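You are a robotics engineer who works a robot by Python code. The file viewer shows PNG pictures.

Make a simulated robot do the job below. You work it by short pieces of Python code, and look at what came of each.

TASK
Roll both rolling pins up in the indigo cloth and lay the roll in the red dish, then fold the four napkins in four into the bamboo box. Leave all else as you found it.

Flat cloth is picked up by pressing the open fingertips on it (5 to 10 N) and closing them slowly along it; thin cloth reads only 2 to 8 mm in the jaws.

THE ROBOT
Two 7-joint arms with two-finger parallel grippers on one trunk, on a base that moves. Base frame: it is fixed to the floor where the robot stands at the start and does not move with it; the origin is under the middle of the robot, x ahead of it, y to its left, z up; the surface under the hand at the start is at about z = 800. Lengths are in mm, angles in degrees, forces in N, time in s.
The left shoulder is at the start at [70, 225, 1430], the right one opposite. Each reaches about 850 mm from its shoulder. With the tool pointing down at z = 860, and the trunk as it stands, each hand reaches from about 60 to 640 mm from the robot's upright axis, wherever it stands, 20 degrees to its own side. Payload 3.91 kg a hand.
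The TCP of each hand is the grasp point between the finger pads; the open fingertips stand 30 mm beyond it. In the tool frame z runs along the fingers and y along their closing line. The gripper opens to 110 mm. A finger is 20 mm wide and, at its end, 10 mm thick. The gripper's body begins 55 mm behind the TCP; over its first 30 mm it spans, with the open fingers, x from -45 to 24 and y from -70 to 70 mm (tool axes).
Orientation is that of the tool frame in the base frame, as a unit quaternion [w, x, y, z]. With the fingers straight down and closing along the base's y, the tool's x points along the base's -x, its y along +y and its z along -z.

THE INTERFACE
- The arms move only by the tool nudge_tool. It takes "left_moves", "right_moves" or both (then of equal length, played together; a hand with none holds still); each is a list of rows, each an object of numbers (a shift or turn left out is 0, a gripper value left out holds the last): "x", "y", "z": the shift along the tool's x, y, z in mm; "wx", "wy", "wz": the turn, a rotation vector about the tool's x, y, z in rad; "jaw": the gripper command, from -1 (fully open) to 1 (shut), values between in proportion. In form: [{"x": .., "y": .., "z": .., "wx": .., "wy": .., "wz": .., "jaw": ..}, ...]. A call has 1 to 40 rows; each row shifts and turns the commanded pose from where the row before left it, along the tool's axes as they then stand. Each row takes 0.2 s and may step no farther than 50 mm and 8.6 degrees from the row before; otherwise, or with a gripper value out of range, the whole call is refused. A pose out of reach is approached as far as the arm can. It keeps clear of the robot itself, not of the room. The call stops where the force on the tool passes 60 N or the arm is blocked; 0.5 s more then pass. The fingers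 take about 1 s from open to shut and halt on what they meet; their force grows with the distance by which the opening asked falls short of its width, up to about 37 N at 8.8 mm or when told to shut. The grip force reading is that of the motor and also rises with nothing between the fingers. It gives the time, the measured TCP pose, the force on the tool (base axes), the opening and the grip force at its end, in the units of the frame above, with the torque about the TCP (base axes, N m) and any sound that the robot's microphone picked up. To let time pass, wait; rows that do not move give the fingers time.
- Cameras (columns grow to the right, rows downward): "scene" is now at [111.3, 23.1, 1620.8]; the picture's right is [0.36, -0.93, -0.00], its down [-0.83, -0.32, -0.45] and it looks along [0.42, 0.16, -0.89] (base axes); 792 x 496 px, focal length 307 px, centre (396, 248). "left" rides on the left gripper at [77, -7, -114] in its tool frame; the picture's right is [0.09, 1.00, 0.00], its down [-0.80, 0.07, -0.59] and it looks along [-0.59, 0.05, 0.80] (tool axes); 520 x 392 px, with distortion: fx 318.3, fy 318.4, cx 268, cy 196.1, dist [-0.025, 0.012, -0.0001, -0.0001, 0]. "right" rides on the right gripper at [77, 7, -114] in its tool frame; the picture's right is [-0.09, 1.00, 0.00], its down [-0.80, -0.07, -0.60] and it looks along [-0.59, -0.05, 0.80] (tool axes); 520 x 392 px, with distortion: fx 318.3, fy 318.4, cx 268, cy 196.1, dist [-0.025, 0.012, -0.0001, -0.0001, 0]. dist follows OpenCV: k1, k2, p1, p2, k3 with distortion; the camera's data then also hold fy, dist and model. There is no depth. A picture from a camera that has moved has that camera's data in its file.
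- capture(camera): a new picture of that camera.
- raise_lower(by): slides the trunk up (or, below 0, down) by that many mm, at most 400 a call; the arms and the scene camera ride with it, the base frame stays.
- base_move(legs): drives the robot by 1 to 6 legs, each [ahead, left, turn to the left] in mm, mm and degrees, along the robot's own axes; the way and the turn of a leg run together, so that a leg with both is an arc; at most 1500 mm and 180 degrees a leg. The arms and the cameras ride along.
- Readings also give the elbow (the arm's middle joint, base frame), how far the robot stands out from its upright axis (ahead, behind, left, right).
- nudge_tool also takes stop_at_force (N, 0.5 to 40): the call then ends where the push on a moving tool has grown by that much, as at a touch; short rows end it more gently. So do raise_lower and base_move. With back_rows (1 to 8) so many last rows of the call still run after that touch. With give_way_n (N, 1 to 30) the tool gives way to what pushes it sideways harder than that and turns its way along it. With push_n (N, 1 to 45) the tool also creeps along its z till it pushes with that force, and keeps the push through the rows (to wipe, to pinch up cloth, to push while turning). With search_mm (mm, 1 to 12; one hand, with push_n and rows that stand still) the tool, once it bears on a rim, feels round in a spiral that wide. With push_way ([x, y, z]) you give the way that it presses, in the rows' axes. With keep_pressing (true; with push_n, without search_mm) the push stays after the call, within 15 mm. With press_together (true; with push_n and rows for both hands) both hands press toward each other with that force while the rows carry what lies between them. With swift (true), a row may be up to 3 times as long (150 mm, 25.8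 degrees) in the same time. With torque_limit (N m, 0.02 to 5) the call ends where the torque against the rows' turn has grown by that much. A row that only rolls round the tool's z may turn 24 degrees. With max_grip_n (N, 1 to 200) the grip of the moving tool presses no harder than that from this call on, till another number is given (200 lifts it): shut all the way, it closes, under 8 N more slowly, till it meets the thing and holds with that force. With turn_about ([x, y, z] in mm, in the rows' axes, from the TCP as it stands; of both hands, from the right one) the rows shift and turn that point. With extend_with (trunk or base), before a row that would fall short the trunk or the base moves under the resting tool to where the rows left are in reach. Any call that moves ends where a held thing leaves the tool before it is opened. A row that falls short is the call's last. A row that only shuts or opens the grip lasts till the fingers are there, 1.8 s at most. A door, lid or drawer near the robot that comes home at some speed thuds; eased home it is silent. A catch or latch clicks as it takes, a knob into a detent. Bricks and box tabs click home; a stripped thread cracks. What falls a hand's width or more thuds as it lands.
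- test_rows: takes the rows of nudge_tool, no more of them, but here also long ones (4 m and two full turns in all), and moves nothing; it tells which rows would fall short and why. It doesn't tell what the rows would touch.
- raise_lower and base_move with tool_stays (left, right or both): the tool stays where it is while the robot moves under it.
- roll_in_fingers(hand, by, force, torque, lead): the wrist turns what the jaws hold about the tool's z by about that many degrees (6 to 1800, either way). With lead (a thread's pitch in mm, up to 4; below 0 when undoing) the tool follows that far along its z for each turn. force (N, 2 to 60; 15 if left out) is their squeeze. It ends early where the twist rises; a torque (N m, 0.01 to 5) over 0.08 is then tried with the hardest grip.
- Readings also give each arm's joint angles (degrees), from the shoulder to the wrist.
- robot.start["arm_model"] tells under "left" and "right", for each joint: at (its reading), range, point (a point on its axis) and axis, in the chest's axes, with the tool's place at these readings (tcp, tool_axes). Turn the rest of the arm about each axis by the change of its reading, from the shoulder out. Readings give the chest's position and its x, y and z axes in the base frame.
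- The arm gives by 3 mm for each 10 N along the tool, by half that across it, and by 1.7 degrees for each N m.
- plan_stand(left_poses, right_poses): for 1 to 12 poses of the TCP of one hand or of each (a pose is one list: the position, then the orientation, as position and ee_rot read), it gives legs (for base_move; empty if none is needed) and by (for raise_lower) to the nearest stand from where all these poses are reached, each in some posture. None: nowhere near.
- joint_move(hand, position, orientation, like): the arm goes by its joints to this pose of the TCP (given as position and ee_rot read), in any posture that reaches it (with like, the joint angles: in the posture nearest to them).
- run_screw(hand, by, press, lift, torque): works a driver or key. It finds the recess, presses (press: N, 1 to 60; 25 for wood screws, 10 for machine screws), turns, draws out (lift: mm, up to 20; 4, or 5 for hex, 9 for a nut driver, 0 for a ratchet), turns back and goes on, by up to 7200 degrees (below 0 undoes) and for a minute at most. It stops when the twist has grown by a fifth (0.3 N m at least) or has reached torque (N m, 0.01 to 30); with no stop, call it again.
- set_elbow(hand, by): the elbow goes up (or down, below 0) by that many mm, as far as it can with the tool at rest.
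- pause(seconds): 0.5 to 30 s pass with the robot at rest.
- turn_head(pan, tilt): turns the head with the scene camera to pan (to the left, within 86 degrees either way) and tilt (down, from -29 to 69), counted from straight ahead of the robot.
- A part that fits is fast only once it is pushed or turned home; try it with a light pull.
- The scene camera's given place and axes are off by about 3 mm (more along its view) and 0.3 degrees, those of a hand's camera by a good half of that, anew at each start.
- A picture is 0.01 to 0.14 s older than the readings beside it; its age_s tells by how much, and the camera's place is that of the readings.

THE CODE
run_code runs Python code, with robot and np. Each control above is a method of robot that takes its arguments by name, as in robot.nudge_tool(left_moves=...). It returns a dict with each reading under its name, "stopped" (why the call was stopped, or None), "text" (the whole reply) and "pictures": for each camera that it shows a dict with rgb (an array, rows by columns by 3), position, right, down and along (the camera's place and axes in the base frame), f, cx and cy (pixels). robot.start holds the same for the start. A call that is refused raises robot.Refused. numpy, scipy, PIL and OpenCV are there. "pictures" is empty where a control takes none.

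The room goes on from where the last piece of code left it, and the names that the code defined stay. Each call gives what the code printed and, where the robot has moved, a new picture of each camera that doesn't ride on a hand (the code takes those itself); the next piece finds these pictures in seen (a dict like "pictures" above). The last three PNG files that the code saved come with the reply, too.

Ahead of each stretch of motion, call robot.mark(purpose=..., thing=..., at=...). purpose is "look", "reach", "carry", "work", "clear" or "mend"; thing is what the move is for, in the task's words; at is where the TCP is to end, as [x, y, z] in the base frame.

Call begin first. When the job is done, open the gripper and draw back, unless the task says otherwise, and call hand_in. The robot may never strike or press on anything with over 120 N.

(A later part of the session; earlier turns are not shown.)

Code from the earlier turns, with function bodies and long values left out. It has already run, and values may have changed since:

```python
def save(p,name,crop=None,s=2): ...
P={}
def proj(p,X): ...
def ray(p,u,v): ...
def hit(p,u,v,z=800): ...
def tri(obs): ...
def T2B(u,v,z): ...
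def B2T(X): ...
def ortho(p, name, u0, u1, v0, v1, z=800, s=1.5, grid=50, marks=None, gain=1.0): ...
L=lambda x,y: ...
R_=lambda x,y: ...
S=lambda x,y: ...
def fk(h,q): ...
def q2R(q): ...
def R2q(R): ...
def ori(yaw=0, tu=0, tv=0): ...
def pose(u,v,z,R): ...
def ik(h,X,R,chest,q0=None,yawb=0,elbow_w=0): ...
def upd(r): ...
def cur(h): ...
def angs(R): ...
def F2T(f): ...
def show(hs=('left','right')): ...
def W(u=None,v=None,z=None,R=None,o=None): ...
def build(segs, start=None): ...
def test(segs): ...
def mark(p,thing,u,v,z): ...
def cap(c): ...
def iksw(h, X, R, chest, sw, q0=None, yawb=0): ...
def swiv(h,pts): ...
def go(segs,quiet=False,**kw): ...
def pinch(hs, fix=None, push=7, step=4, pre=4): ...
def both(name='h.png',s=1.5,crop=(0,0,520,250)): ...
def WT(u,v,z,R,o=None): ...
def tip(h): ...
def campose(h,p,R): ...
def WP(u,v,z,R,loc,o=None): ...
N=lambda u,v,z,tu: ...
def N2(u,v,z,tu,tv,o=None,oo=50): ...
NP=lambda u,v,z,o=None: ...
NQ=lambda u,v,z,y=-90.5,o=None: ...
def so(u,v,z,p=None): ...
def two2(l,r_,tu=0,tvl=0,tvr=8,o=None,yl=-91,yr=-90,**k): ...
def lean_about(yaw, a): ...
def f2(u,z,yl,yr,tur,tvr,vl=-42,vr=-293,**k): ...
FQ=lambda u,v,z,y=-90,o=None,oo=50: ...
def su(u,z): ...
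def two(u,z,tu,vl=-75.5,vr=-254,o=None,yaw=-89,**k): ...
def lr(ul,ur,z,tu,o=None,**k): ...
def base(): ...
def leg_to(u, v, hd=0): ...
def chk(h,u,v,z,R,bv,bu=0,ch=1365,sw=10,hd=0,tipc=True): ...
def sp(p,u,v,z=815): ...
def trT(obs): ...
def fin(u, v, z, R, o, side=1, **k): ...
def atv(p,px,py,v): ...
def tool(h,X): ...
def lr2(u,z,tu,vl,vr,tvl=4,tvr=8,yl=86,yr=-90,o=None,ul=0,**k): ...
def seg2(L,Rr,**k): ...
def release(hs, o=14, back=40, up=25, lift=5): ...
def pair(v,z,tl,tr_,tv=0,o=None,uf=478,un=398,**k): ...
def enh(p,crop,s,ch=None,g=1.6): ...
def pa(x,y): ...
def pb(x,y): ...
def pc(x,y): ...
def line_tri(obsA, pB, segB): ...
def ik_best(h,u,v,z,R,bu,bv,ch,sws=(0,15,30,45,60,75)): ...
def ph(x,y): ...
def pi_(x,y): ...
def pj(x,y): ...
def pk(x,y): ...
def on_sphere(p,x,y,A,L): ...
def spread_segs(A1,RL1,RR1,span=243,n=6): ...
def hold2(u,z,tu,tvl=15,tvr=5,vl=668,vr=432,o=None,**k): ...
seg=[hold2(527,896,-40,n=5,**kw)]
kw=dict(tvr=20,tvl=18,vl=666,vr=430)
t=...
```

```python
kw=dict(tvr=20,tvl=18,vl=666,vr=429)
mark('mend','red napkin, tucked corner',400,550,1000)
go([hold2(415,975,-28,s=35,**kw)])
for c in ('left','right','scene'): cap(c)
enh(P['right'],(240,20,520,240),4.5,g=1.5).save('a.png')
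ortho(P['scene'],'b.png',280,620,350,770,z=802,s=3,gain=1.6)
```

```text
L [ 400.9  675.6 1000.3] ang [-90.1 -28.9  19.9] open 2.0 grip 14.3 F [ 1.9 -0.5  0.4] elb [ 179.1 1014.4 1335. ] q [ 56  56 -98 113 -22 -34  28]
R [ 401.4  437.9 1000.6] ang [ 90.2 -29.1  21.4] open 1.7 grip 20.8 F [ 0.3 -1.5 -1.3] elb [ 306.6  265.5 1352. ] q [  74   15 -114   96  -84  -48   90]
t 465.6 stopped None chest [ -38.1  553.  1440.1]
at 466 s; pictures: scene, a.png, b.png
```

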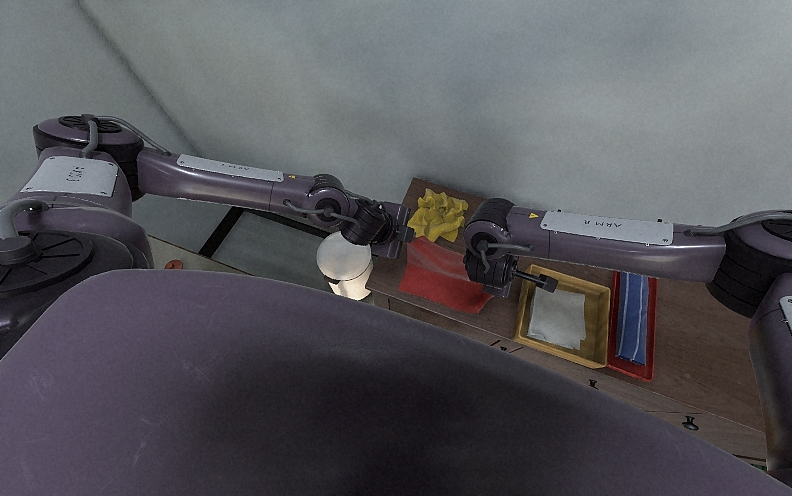

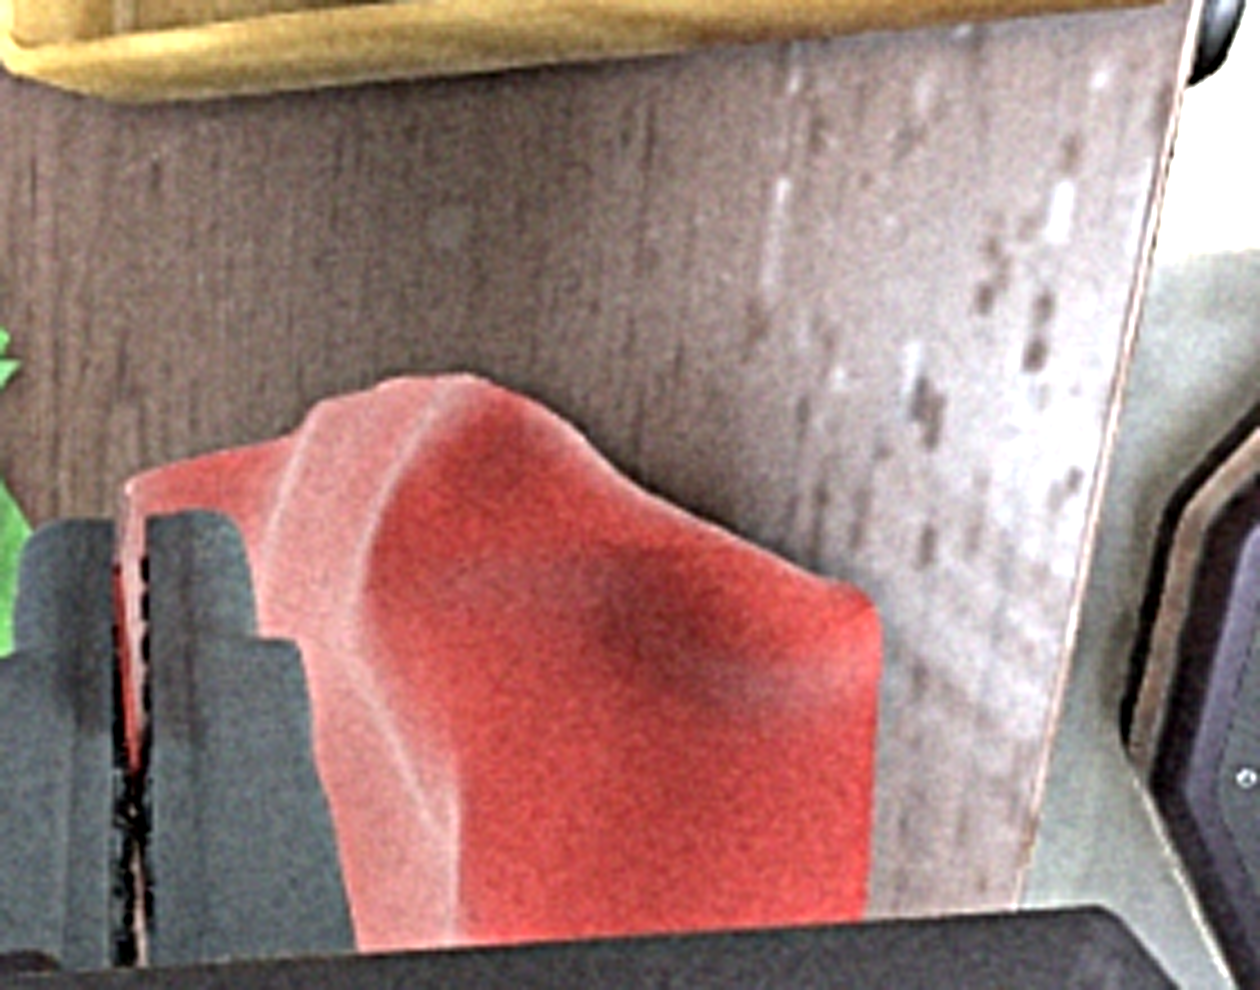

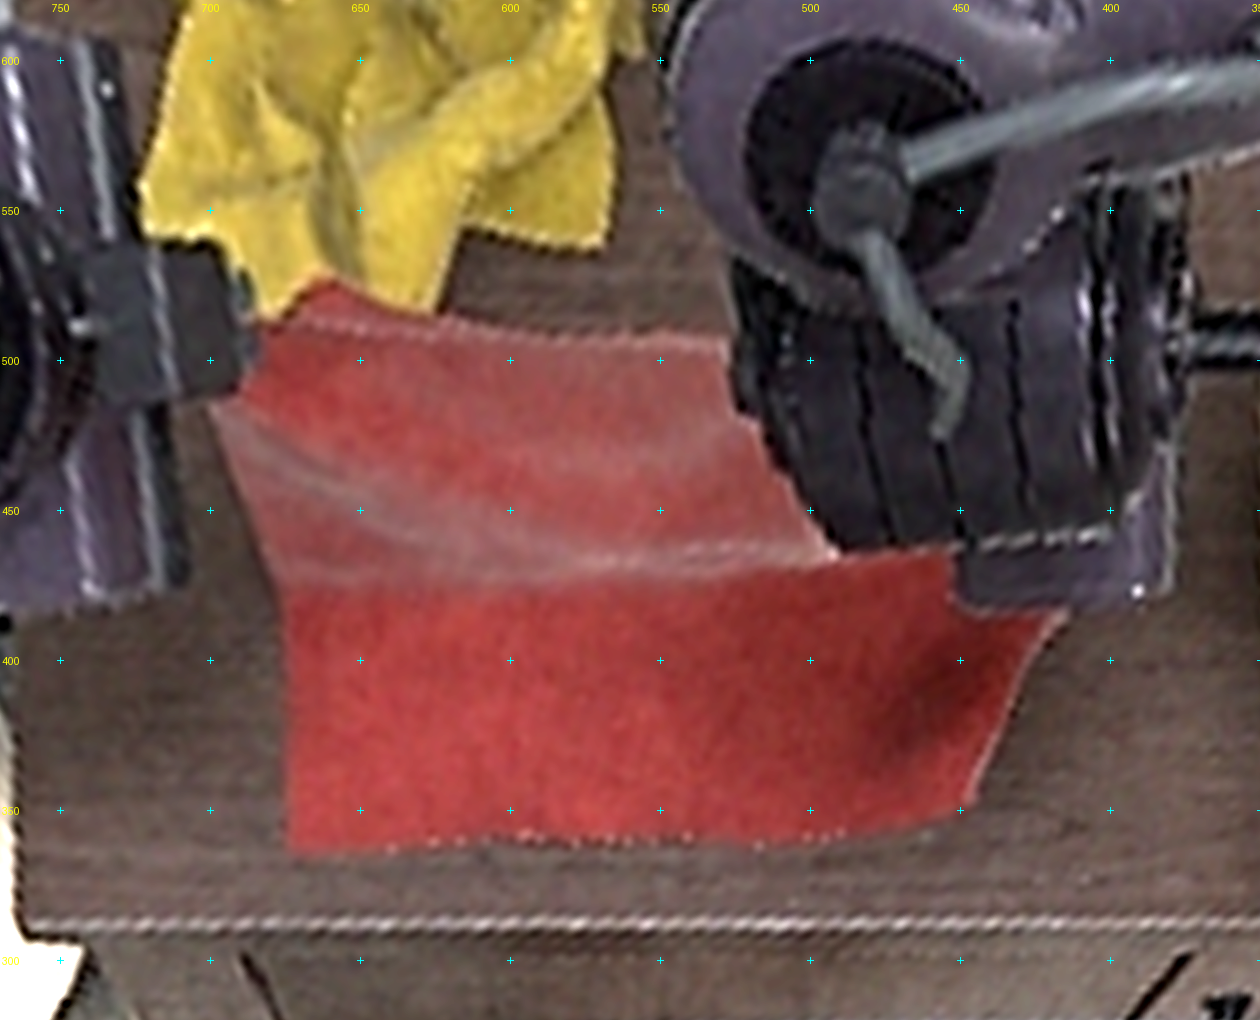

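```python
tu0=-24
seg=[hold2(352,1052,tu0,s=35,**kw),hold2(320,1074,tu0,s=25,**kw),hold2(290,1068,tu0,s=20,**kw),hold2(288,1025,tu0,s=25,**kw)]
t=robot.test_rows(**build(seg)[0]); print(t['text'][:400])
if 'short' not in t['text']:
    go(seg)
    for c in ('left','right'): cap(c)
    enh(P['right'],(200,0,480,240),4.2,g=1.5).save('a.png')
    enh(P['left'],(60,0,340,240),4.2,g=1.6).save('b.png')
```

```text
every row is in reach
L [ 276.6  675.3 1050.9] ang [-90.  -24.5  19.2] open 2.0 grip 14.4 F [ 0.9 -0.   0.7] elb [ 129.9 1047.9 1362. ] q [  54   68 -100  136  -25  -46   32]
R [ 276.3  438.9 1050.6] ang [ 90.1 -25.   21.4] open 1.7 grip 20.5 F [-0.7 -0.5 -0.2] elb [ 313.6  400.2 1489. ] q [ 102  -12 -136  123  -73  -20  132]
t 468.3 stopped None chest [ -38.5  554.4 1441.1]
at 470 s; pictures: scene, a.png, b.png
```

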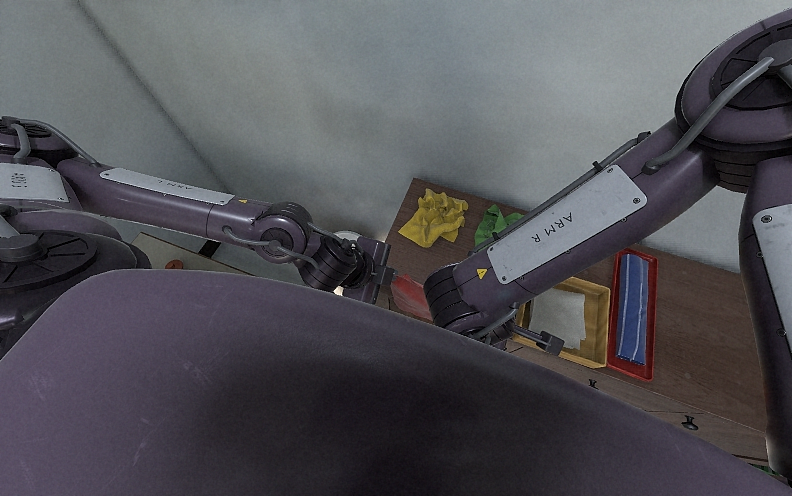

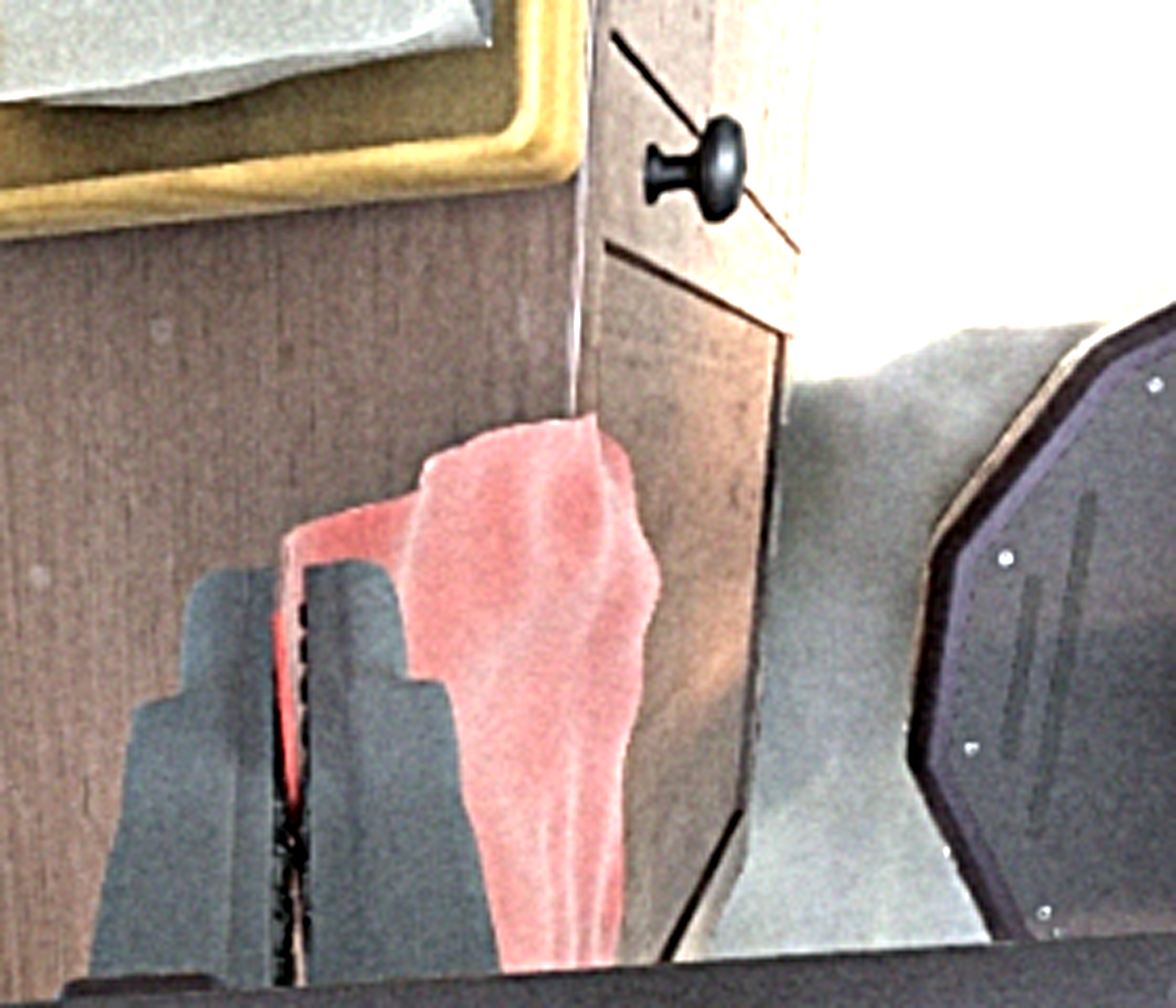

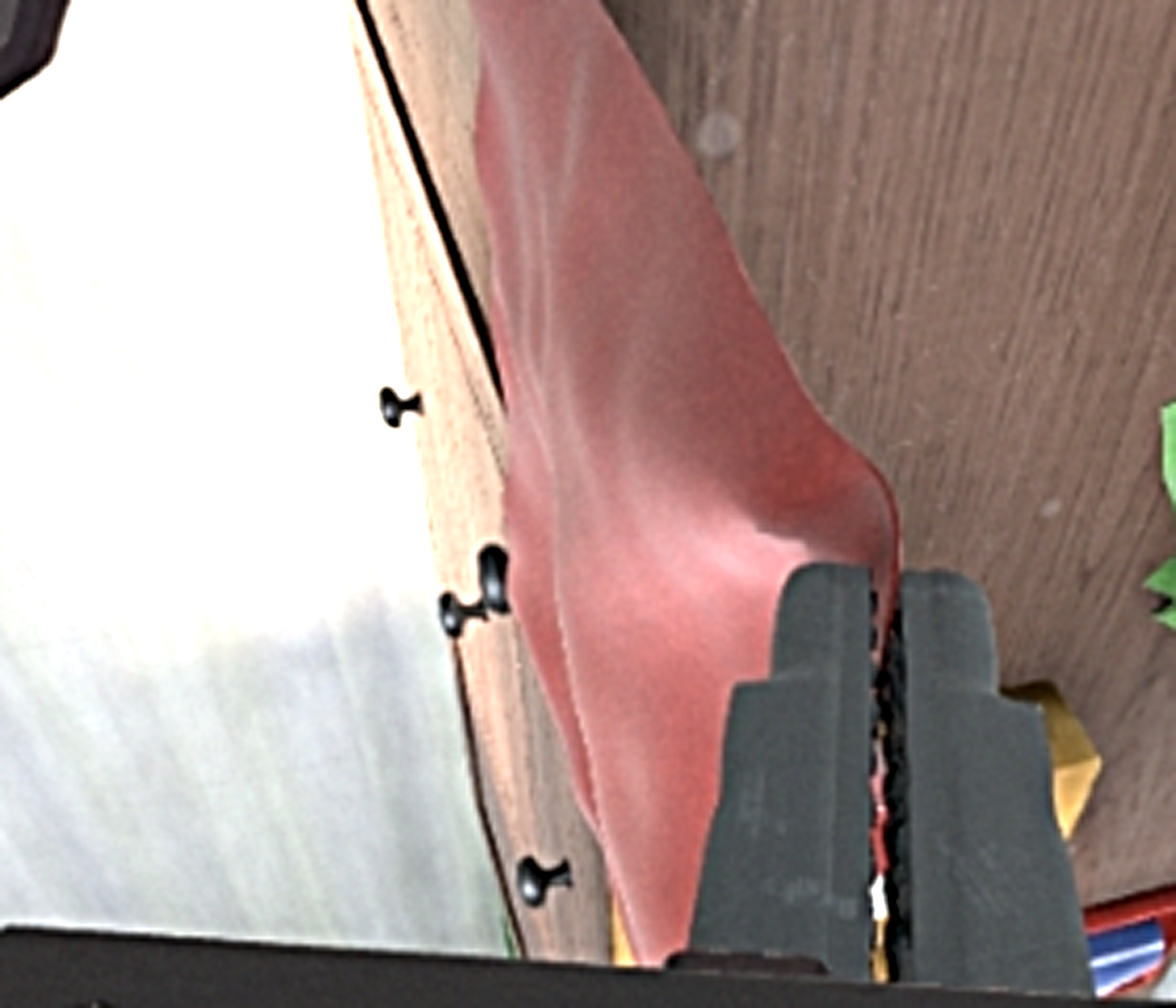

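```python
mark('work','red napkin',510,550,917)
seg=[hold2(305,985,tu0,s=30,**kw),hold2(360,930,-30,s=28,**kw),hold2(440,905,-37,s=28,**kw),hold2(530,896,-40,s=25,**kw)]
t=robot.test_rows(**build(seg)[0]); print(t['text'][:300])
if 'short' not in t['text']:
    go(seg)
    for c in ('left','right','scene'): cap(c)
    both('a.png',1.3,(0,0,520,392))
    ortho(P['scene'],'b.png',280,620,350,770,z=802,s=3,gain=1.6)
```

```text
every row is in reach
L [511.3 674.1 918.6] ang [-90.  -41.3  21.8] open 2.0 grip 14.6 F [ 1.8 -0.9  0.6] elb [ 216.3  951.4 1284. ] q [  52   39 -102   82    0  -25   16]
R [511.6 438.2 916.8] ang [ 90.1 -41.3  23.7] open 1.7 grip 21.0 F [-1.2 -0.3 -0.4] elb [ 303.5  308.6 1325. ] q [  70    6 -127   67  -49  -49   66]
t 473.2 stopped None chest [ -36.9  553.6 1438.6]
at 473 s; pictures: scene, a.png, b.png
```

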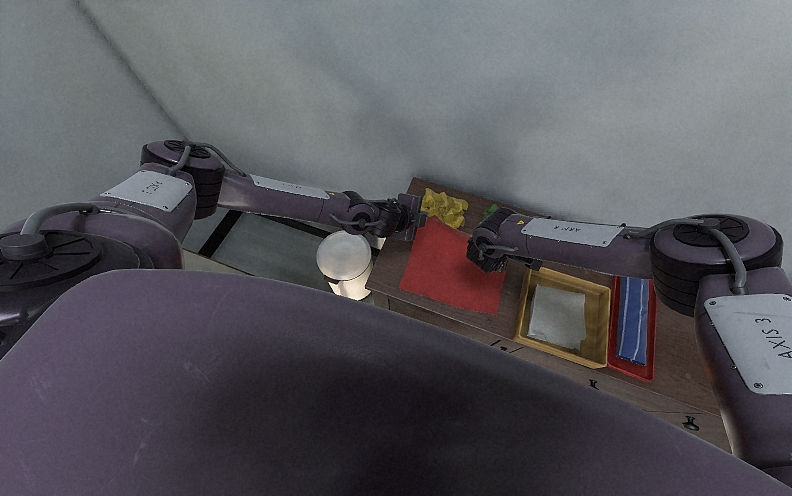

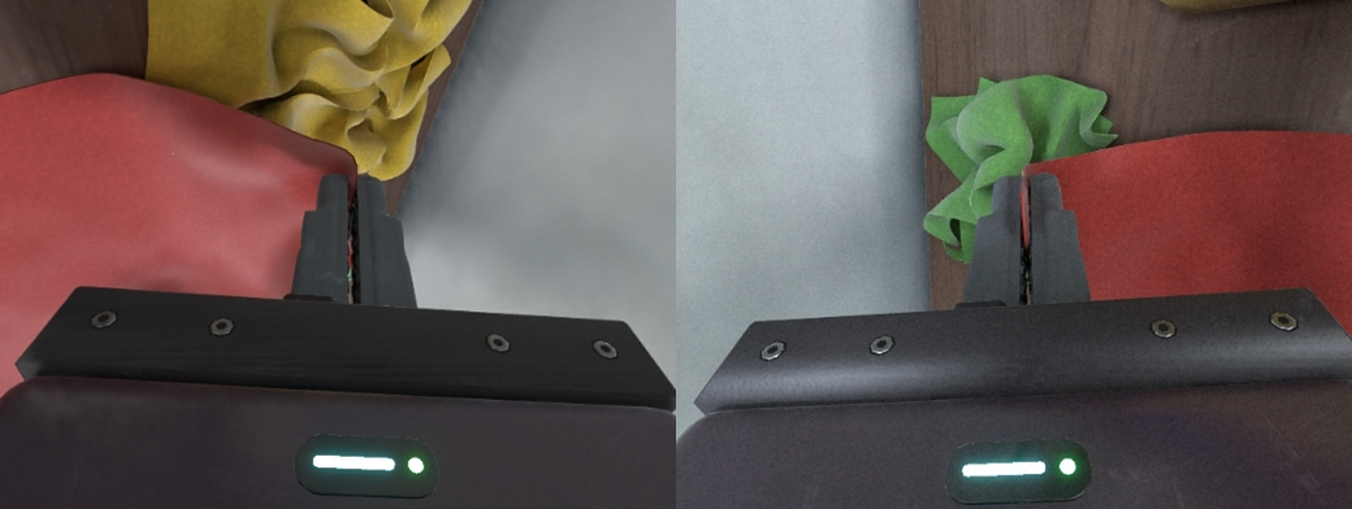

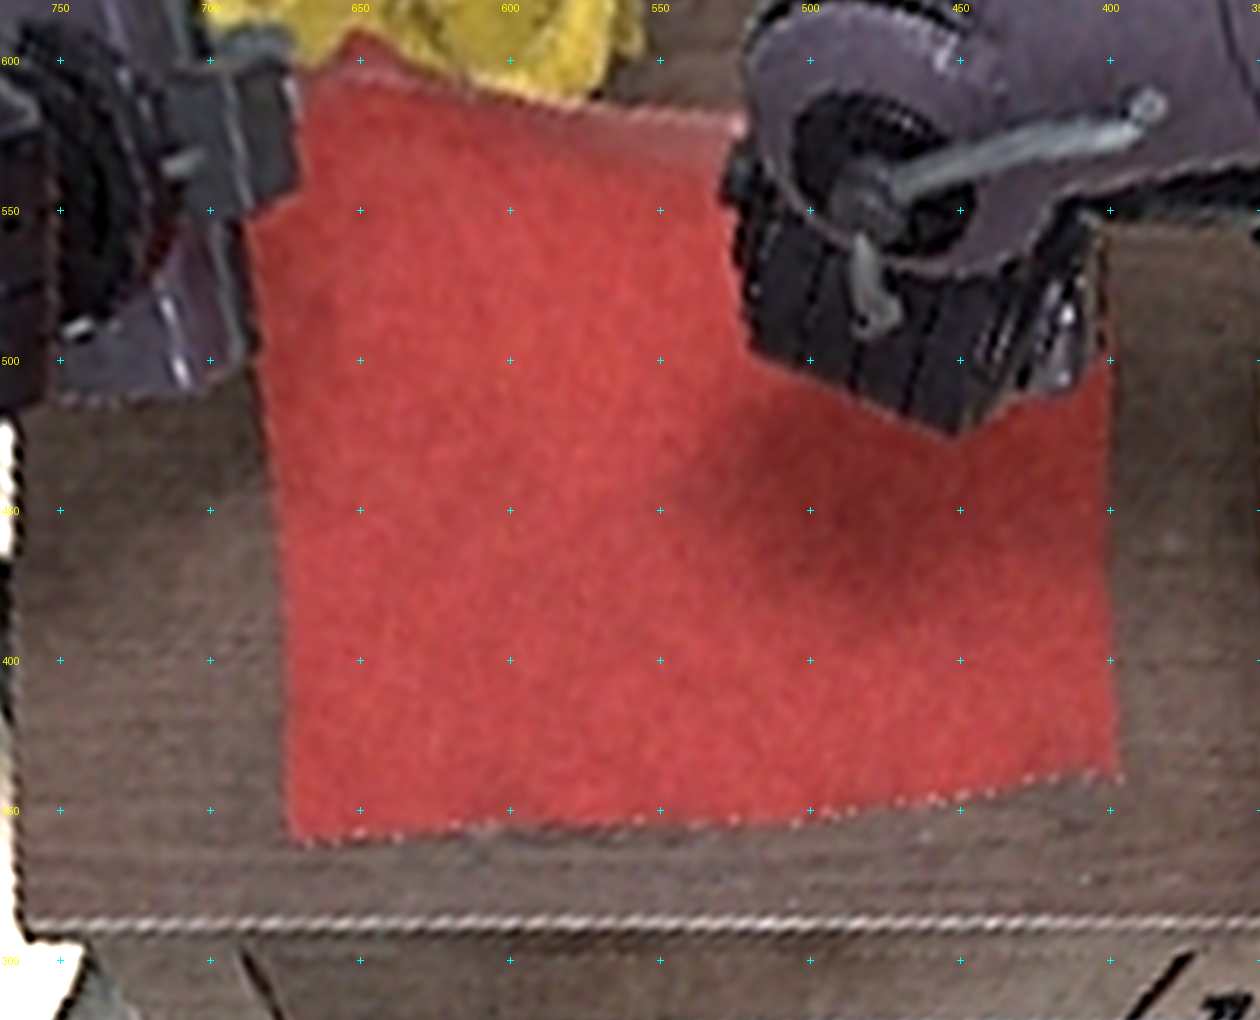

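```python
def arc_seg(ul,ur,rl,rr,a,tu,tvl,tvr,vl,vr,**k):
    c,s=np.cos(np.radians(a)),np.sin(np.radians(a))
    return dict(left=WT(ul+rl*c,vl,802+rl*s,ori(-90,tu,tvl)),right=WT(ur+rr*c,vr,802+rr*s,ori(90,tu,tvr)),**k)
seg=[arc_seg(476,497,118,110,a,tu,tvl,tvr,vl,vr,s=22) for a,tu,tvl,tvr,vl,vr in ((76,-40,20,20,665,427),(95,-40,23,19,663,424),(113,-41,26,18,662,422),(131,-42,28,17,661,421),(148,-43,30,16,661,421),(164,-45,30,15,661,421))]
t=robot.test_rows(**build(seg)[0]); print(len(build(seg)[0]['left_moves']),t['text'][:300])
if 'short' not in t['text']:
    mark('work','red napkin, first fold',350,545,855)
    go(seg)
    print(tip('left'),tip('right'))
    for c in ('left','right','scene'): cap(c)
    both('a.png',1.3,(0,0,520,392))
    ortho(P['scene'],'b.png',280,620,350,770,z=802,s=3,gain=1.6)
```

```text
12 every row is in reach
L [342.5 673.8 852.4] ang [-90.1 -49.   37. ] open 2.0 grip 13.9 F [ 3.  -0.9  0.7] elb [ 142.6  965.7 1236. ] q [  31   42 -111   84   37  -15    2]
R [369.9 427.9 852.2] ang [ 90.1 -46.2  19. ] open 1.7 grip 21.2 F [-1.1  1.2 -1.7] elb [ 278.8  300.5 1280. ] q [  61    7 -139   79  -39  -68   79]
t 476.9 stopped None chest [ -38.9  553.5 1439.3]
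[362.7 660.5 834.8] [390.9 421.  832. ]
at 477 s; pictures: scene, a.png, b.png
```

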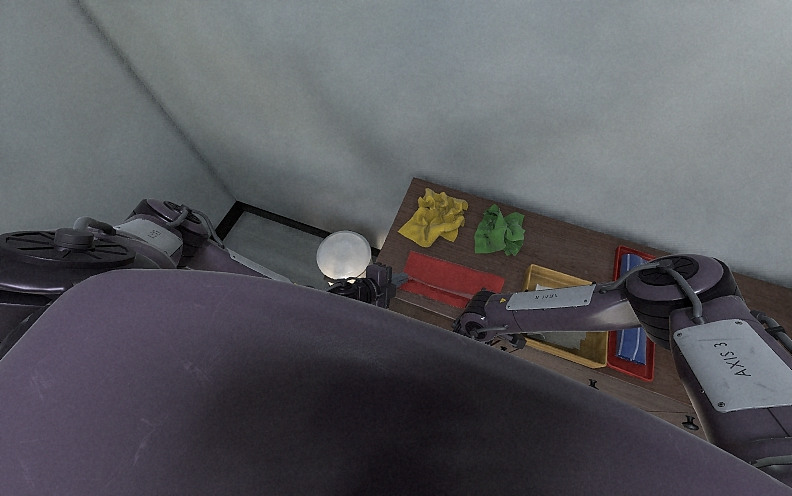

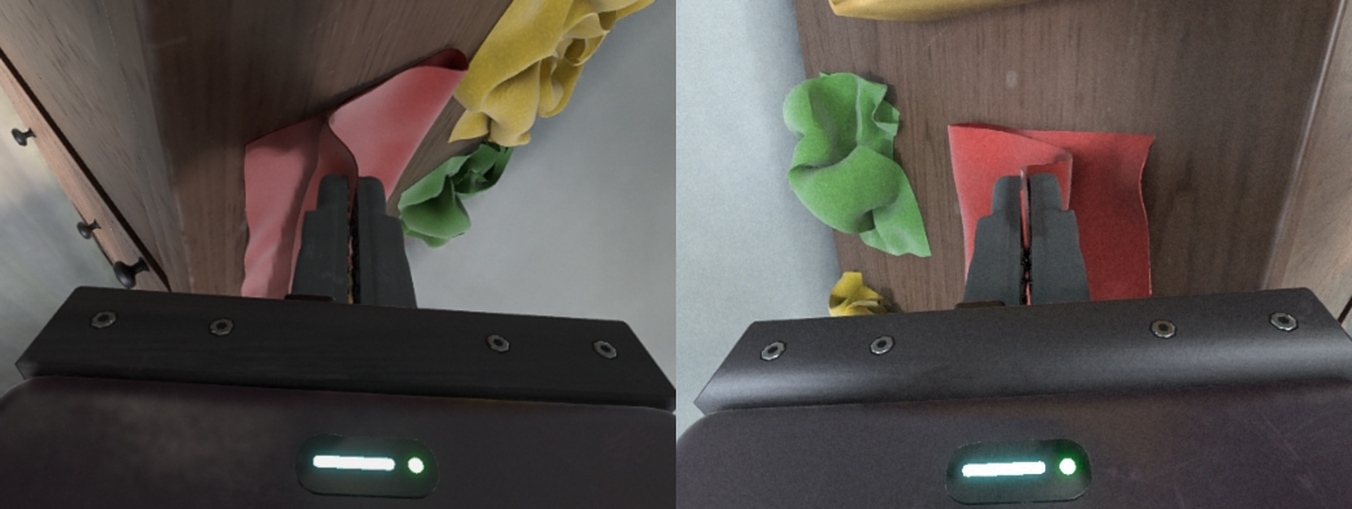

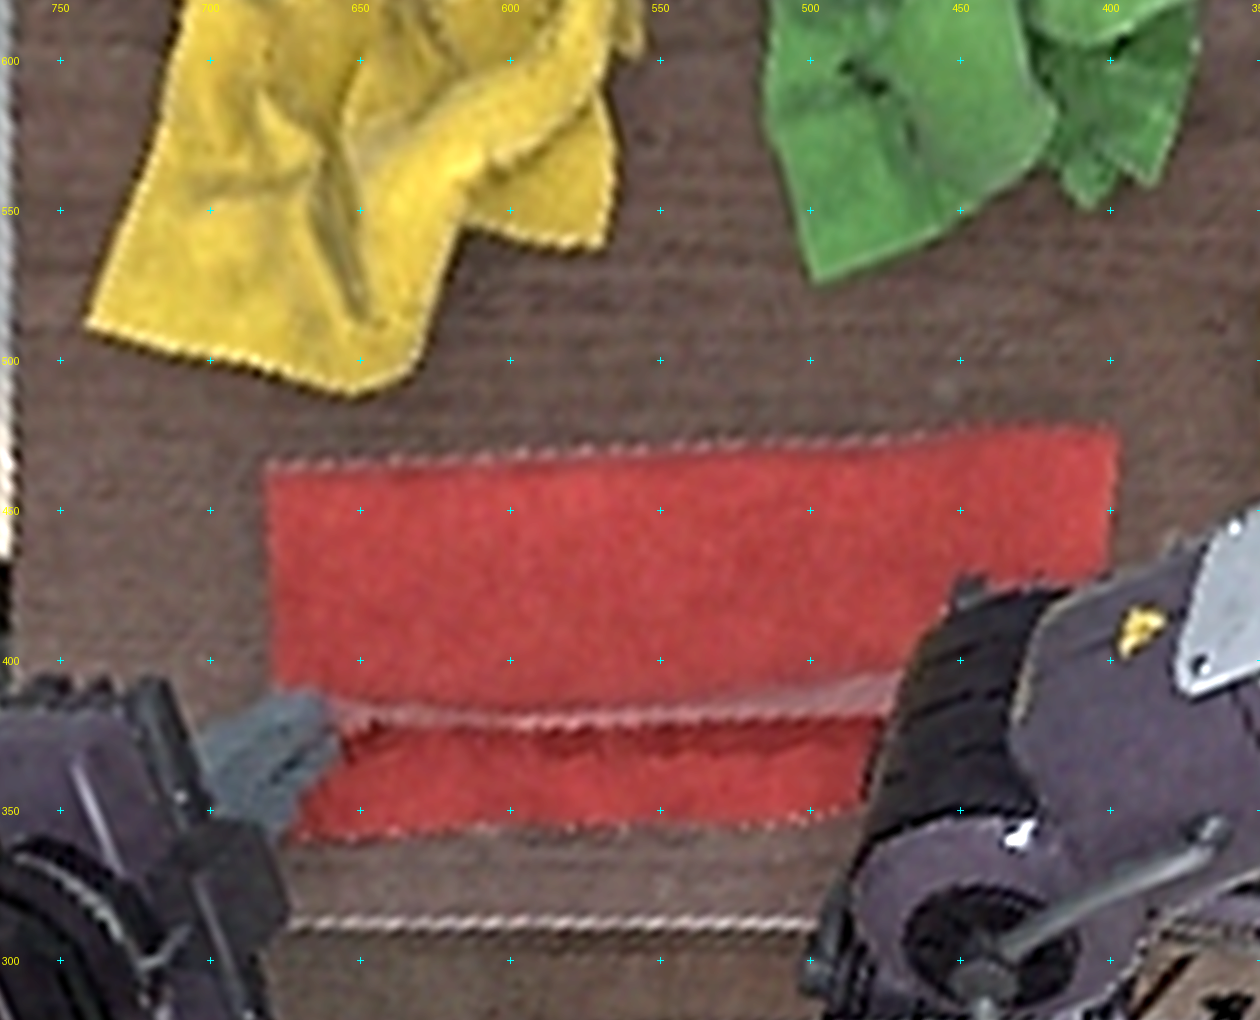

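```python
def two(L,Rr,tu,tvl,tvr,vl=661,vr=421,**k):
    return dict(left=WT(L[0],vl,L[1],ori(-90,tu,tvl)),right=WT(Rr[0],vr,Rr[1],ori(90,tu,tvr)),**k)
seg=[two((398,893),(422,884),-42,28,17,s=28),two((455,930),(478,918),-40,26,18,s=28),two((500,916),(522,902),-40,26,18,s=22),
     two((450,915),(486,903),-41,27,17,s=20),two((400,866),(441,859),-43,29,16,s=20),two((366,834),(409,829),-45,30,15,s=18)]
t=robot.test_rows(**build(seg)[0]); print(len(build(seg)[0]['left_moves']),t['text'][:300])
if 'short' not in t['text']:
    mark('mend','red napkin, first fold',360,545,855)
    go(seg)
    print(tip('left'),tip('right'))
    for c in ('left','right','scene'): cap(c)
    both('a.png',1.3,(0,0,520,392))
    ortho(P['scene'],'b.png',280,620,350,770,z=802,s=3,gain=1.6)
```

```text
19 every row is in reach
L [345.5 674.4 851.3] ang [-89.9 -49.2  37.9] open 2.0 grip 14.5 F [ 1.8 -3.   2.1] elb [ 143.6  965.5 1236. ] q [  31   42 -111   83   37  -13    3]
R [387.5 428.  849.5] ang [ 89.7 -45.8  19.1] open 1.7 grip 20.0 F [-1.2  1.5 -1.4] elb [ 277.4  291.6 1279. ] q [  60    9 -137   77  -34  -67   71]
t 481.3 stopped None chest [ -39.3  553.6 1439.3]
[365.7 660.8 833.8] [408.4 420.9 829.2]
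at 481 s; pictures: scene, a.png, b.png
```

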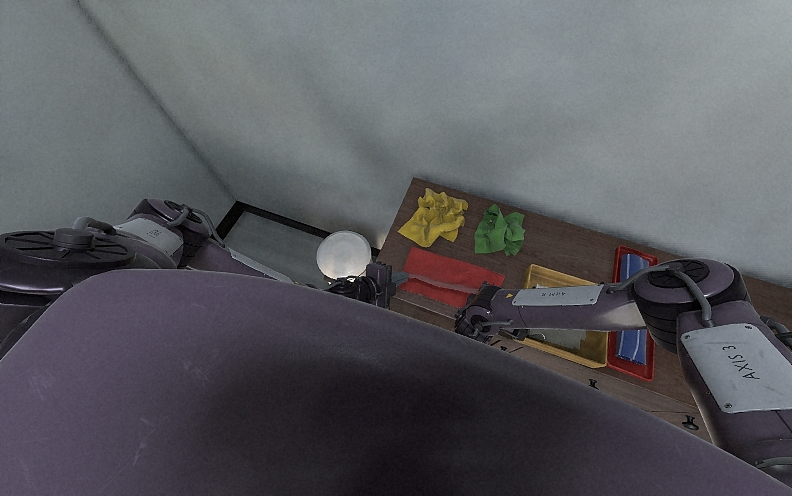

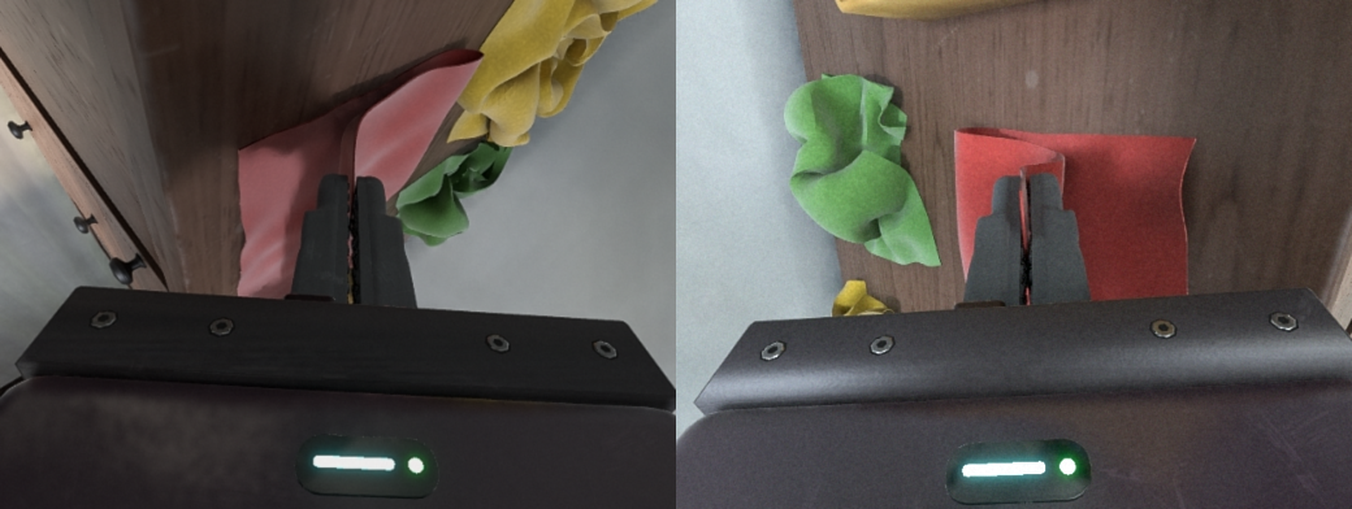

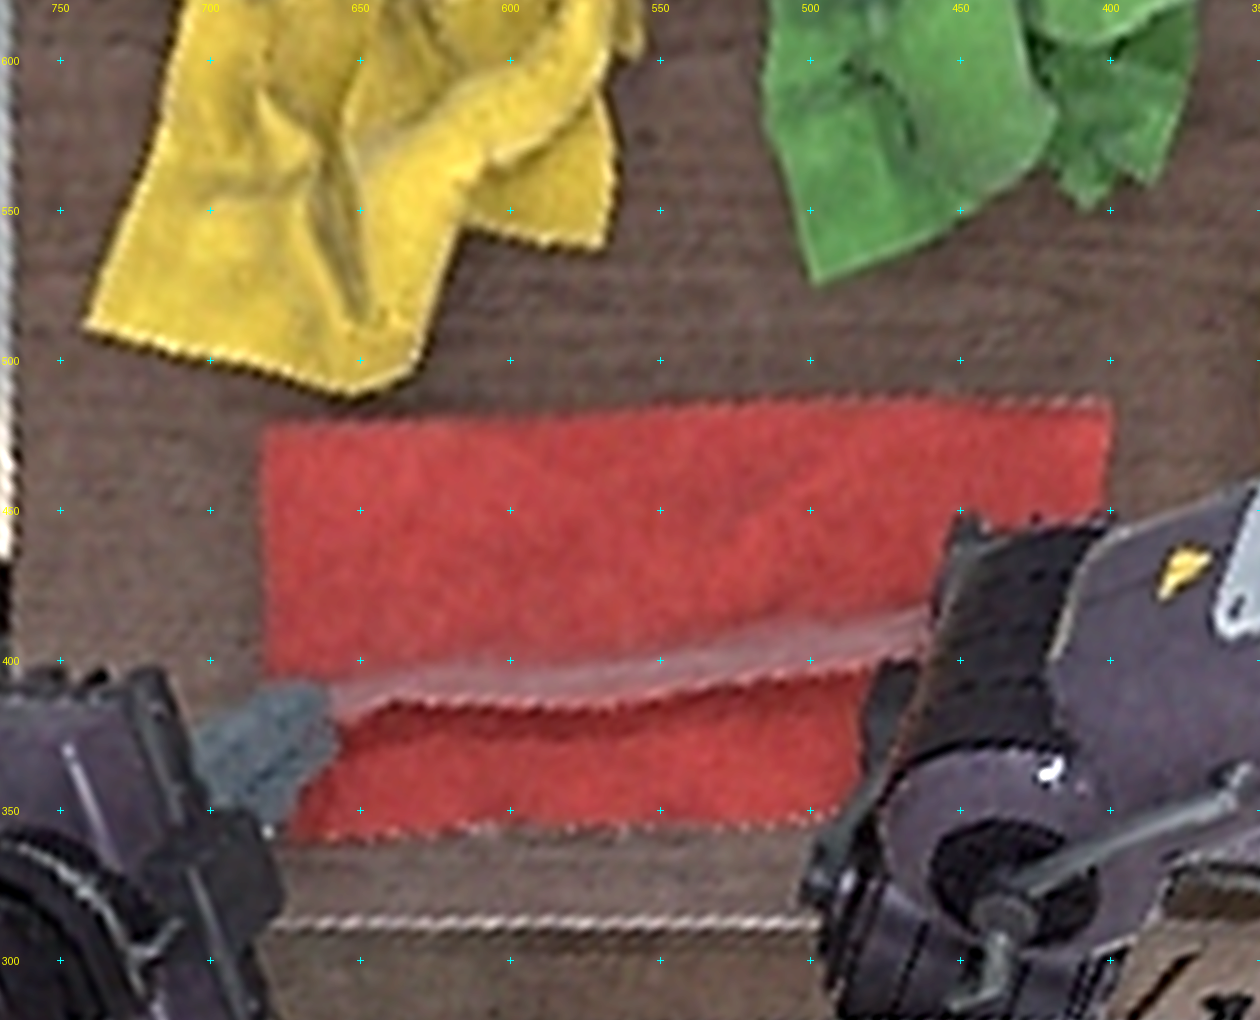

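```python
mark('work','red napkin, first fold',345,545,835)
seg=[two((358,821),(392,818),-45,30,15,vl=660,vr=420,s=10),two((351,816),(378,813),-45,30,15,vl=660,vr=420,s=9)]
t=robot.test_rows(**build(seg)[0]); print(t['text'][:300])
go(seg); print(tip('left'),tip('right'))
both('a.png',1.3,(0,0,520,300))
rel=release(['left','right'])
t=robot.test_rows(**build(rel)[0]); print(t['text'][:300])
if 'short' not in t['text']:
    mark('clear','red napkin',320,545,890)
    go(rel)
    both('b.png',1.3,(0,0,520,300))
    ortho(cap('scene'),'c.png',280,620,350,770,z=804,s=3,gain=1.6)
```

```text
every row is in reach
L [331.  673.7 833.9] ang [-90.  -48.7  37.4] open 2.0 grip 13.9 F [ 1.7 -2.6  1.1] elb [ 137.1  956.5 1225. ] q [  29   40 -111   80   38  -13    3]
R [357.8 426.8 833.1] ang [ 89.9 -45.8  19.2] open 1.7 grip 20.8 F [-1.4  0.5 -1.3] elb [ 267.8  295.2 1264. ] q [  57    9 -138   77  -32  -69   71]
t 482.7 stopped None chest [ -39.3  553.6 1439.2]
[351.1 660.2 816.2] [378.7 419.7 812.8]
every row is in reach
L [303.7 692.  887.4] ang [-90.2 -49.1  37.4] open 13.9 grip 0.0 F [ 0.6 -1.6  0.2] elb [ 126.7  997.7 1261. ] q [  31   51 -114   96   42  -16   -3]
R [329.  436.4 890.1] ang [ 90.3 -46.   19.2] open 13.9 grip 0.0 F [-0.1 -0.6 -1.1] elb [ 262.9  253.5 1270. ] q [  57   17 -128   92  -41  -81   70]
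t 485.3 stopped None chest [ -39.6  553.5 1438.8]
at 485 s; pictures: scene, a.png, b.png, c.png
```

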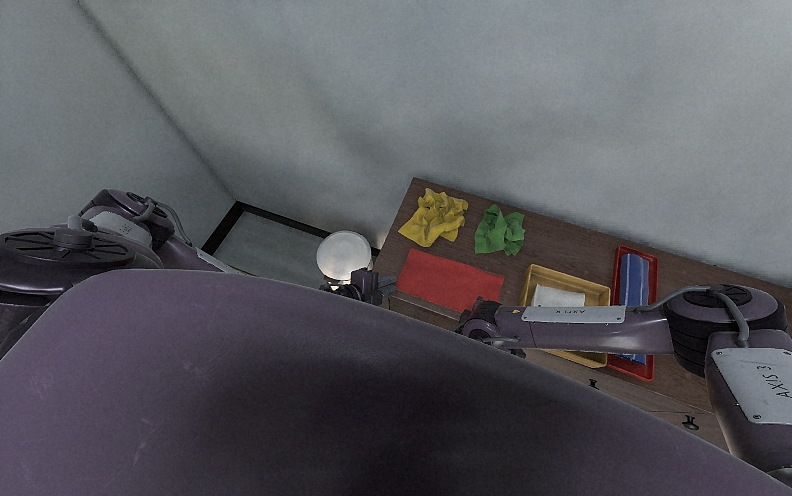

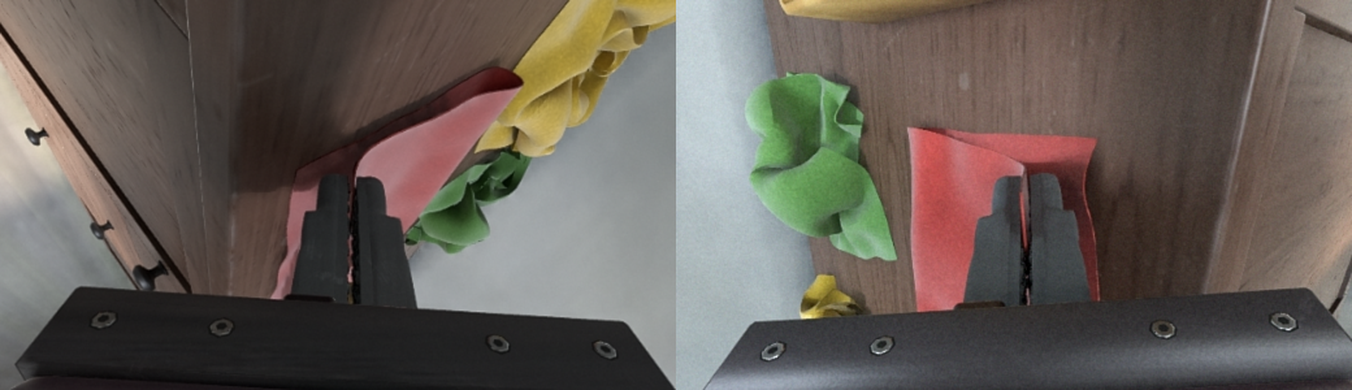

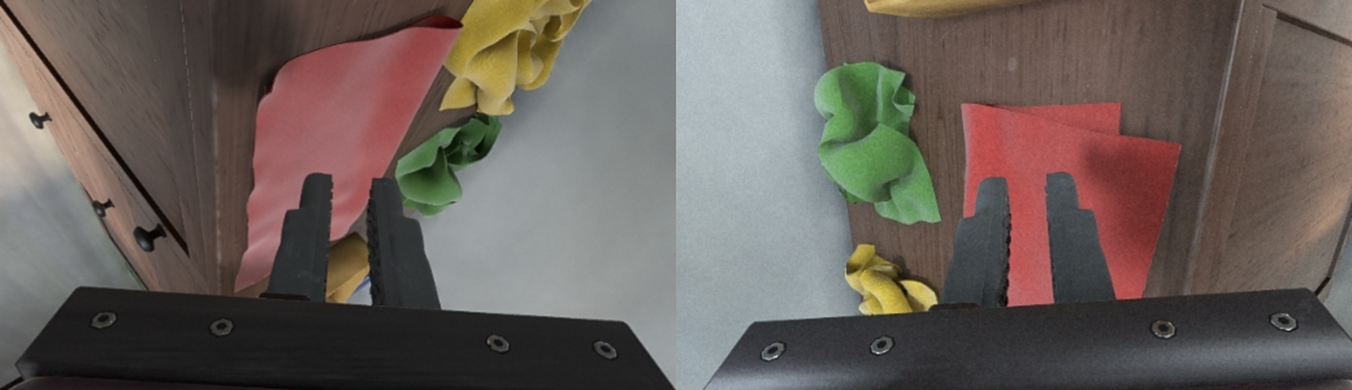

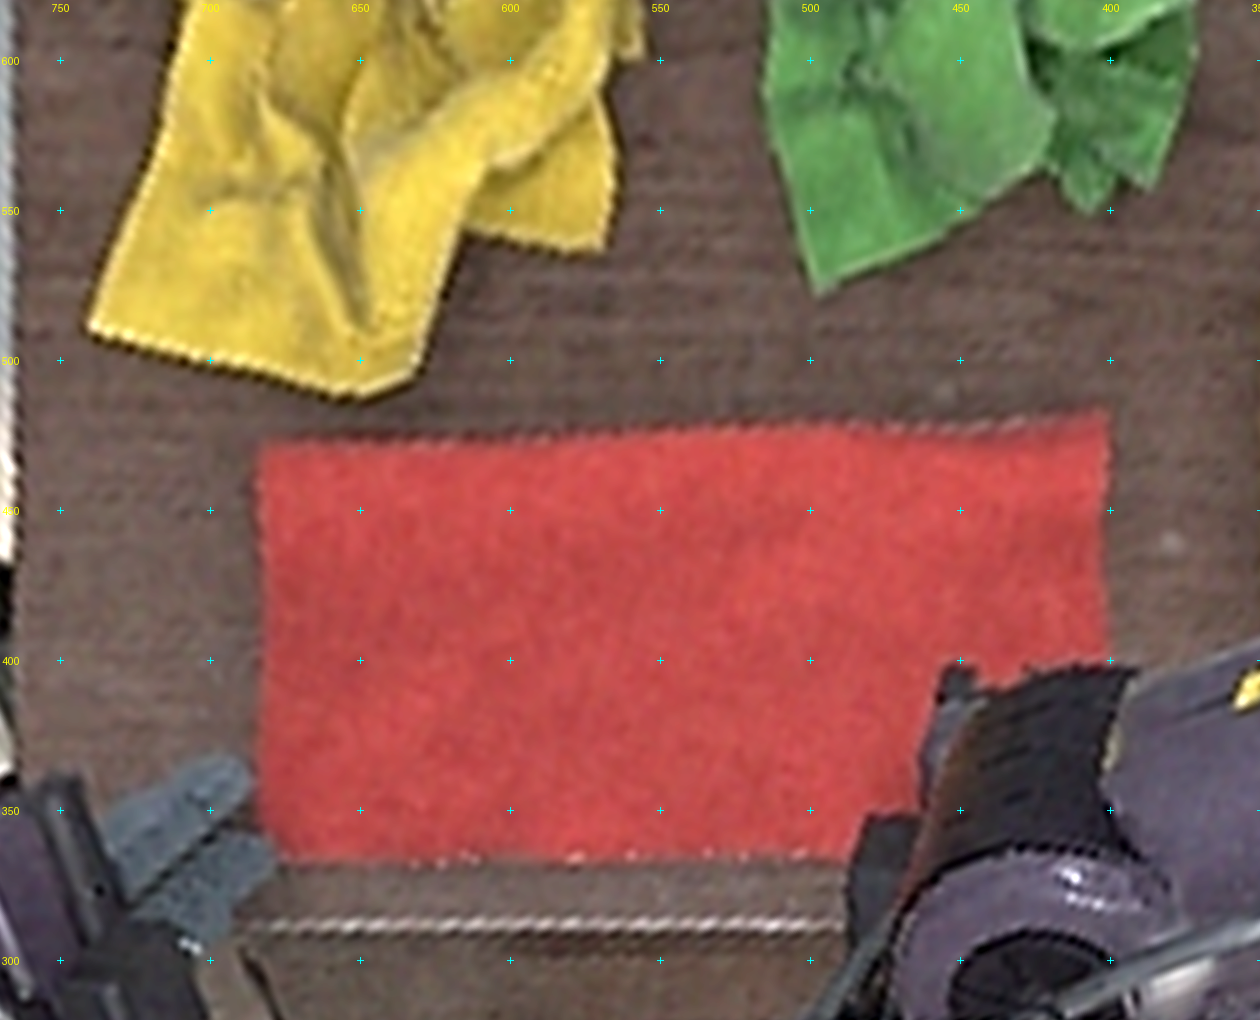

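```python
a=ortho(P['right'],None,300,520,370,600,803,3.5,20,gain=1.3); a.save('a.png')
b=ortho(P['left'],None,300,520,480,720,803,3.5,20,gain=1.3); b.save('b.png')
```

```text
at 485 s; pictures: a.png, b.png
```

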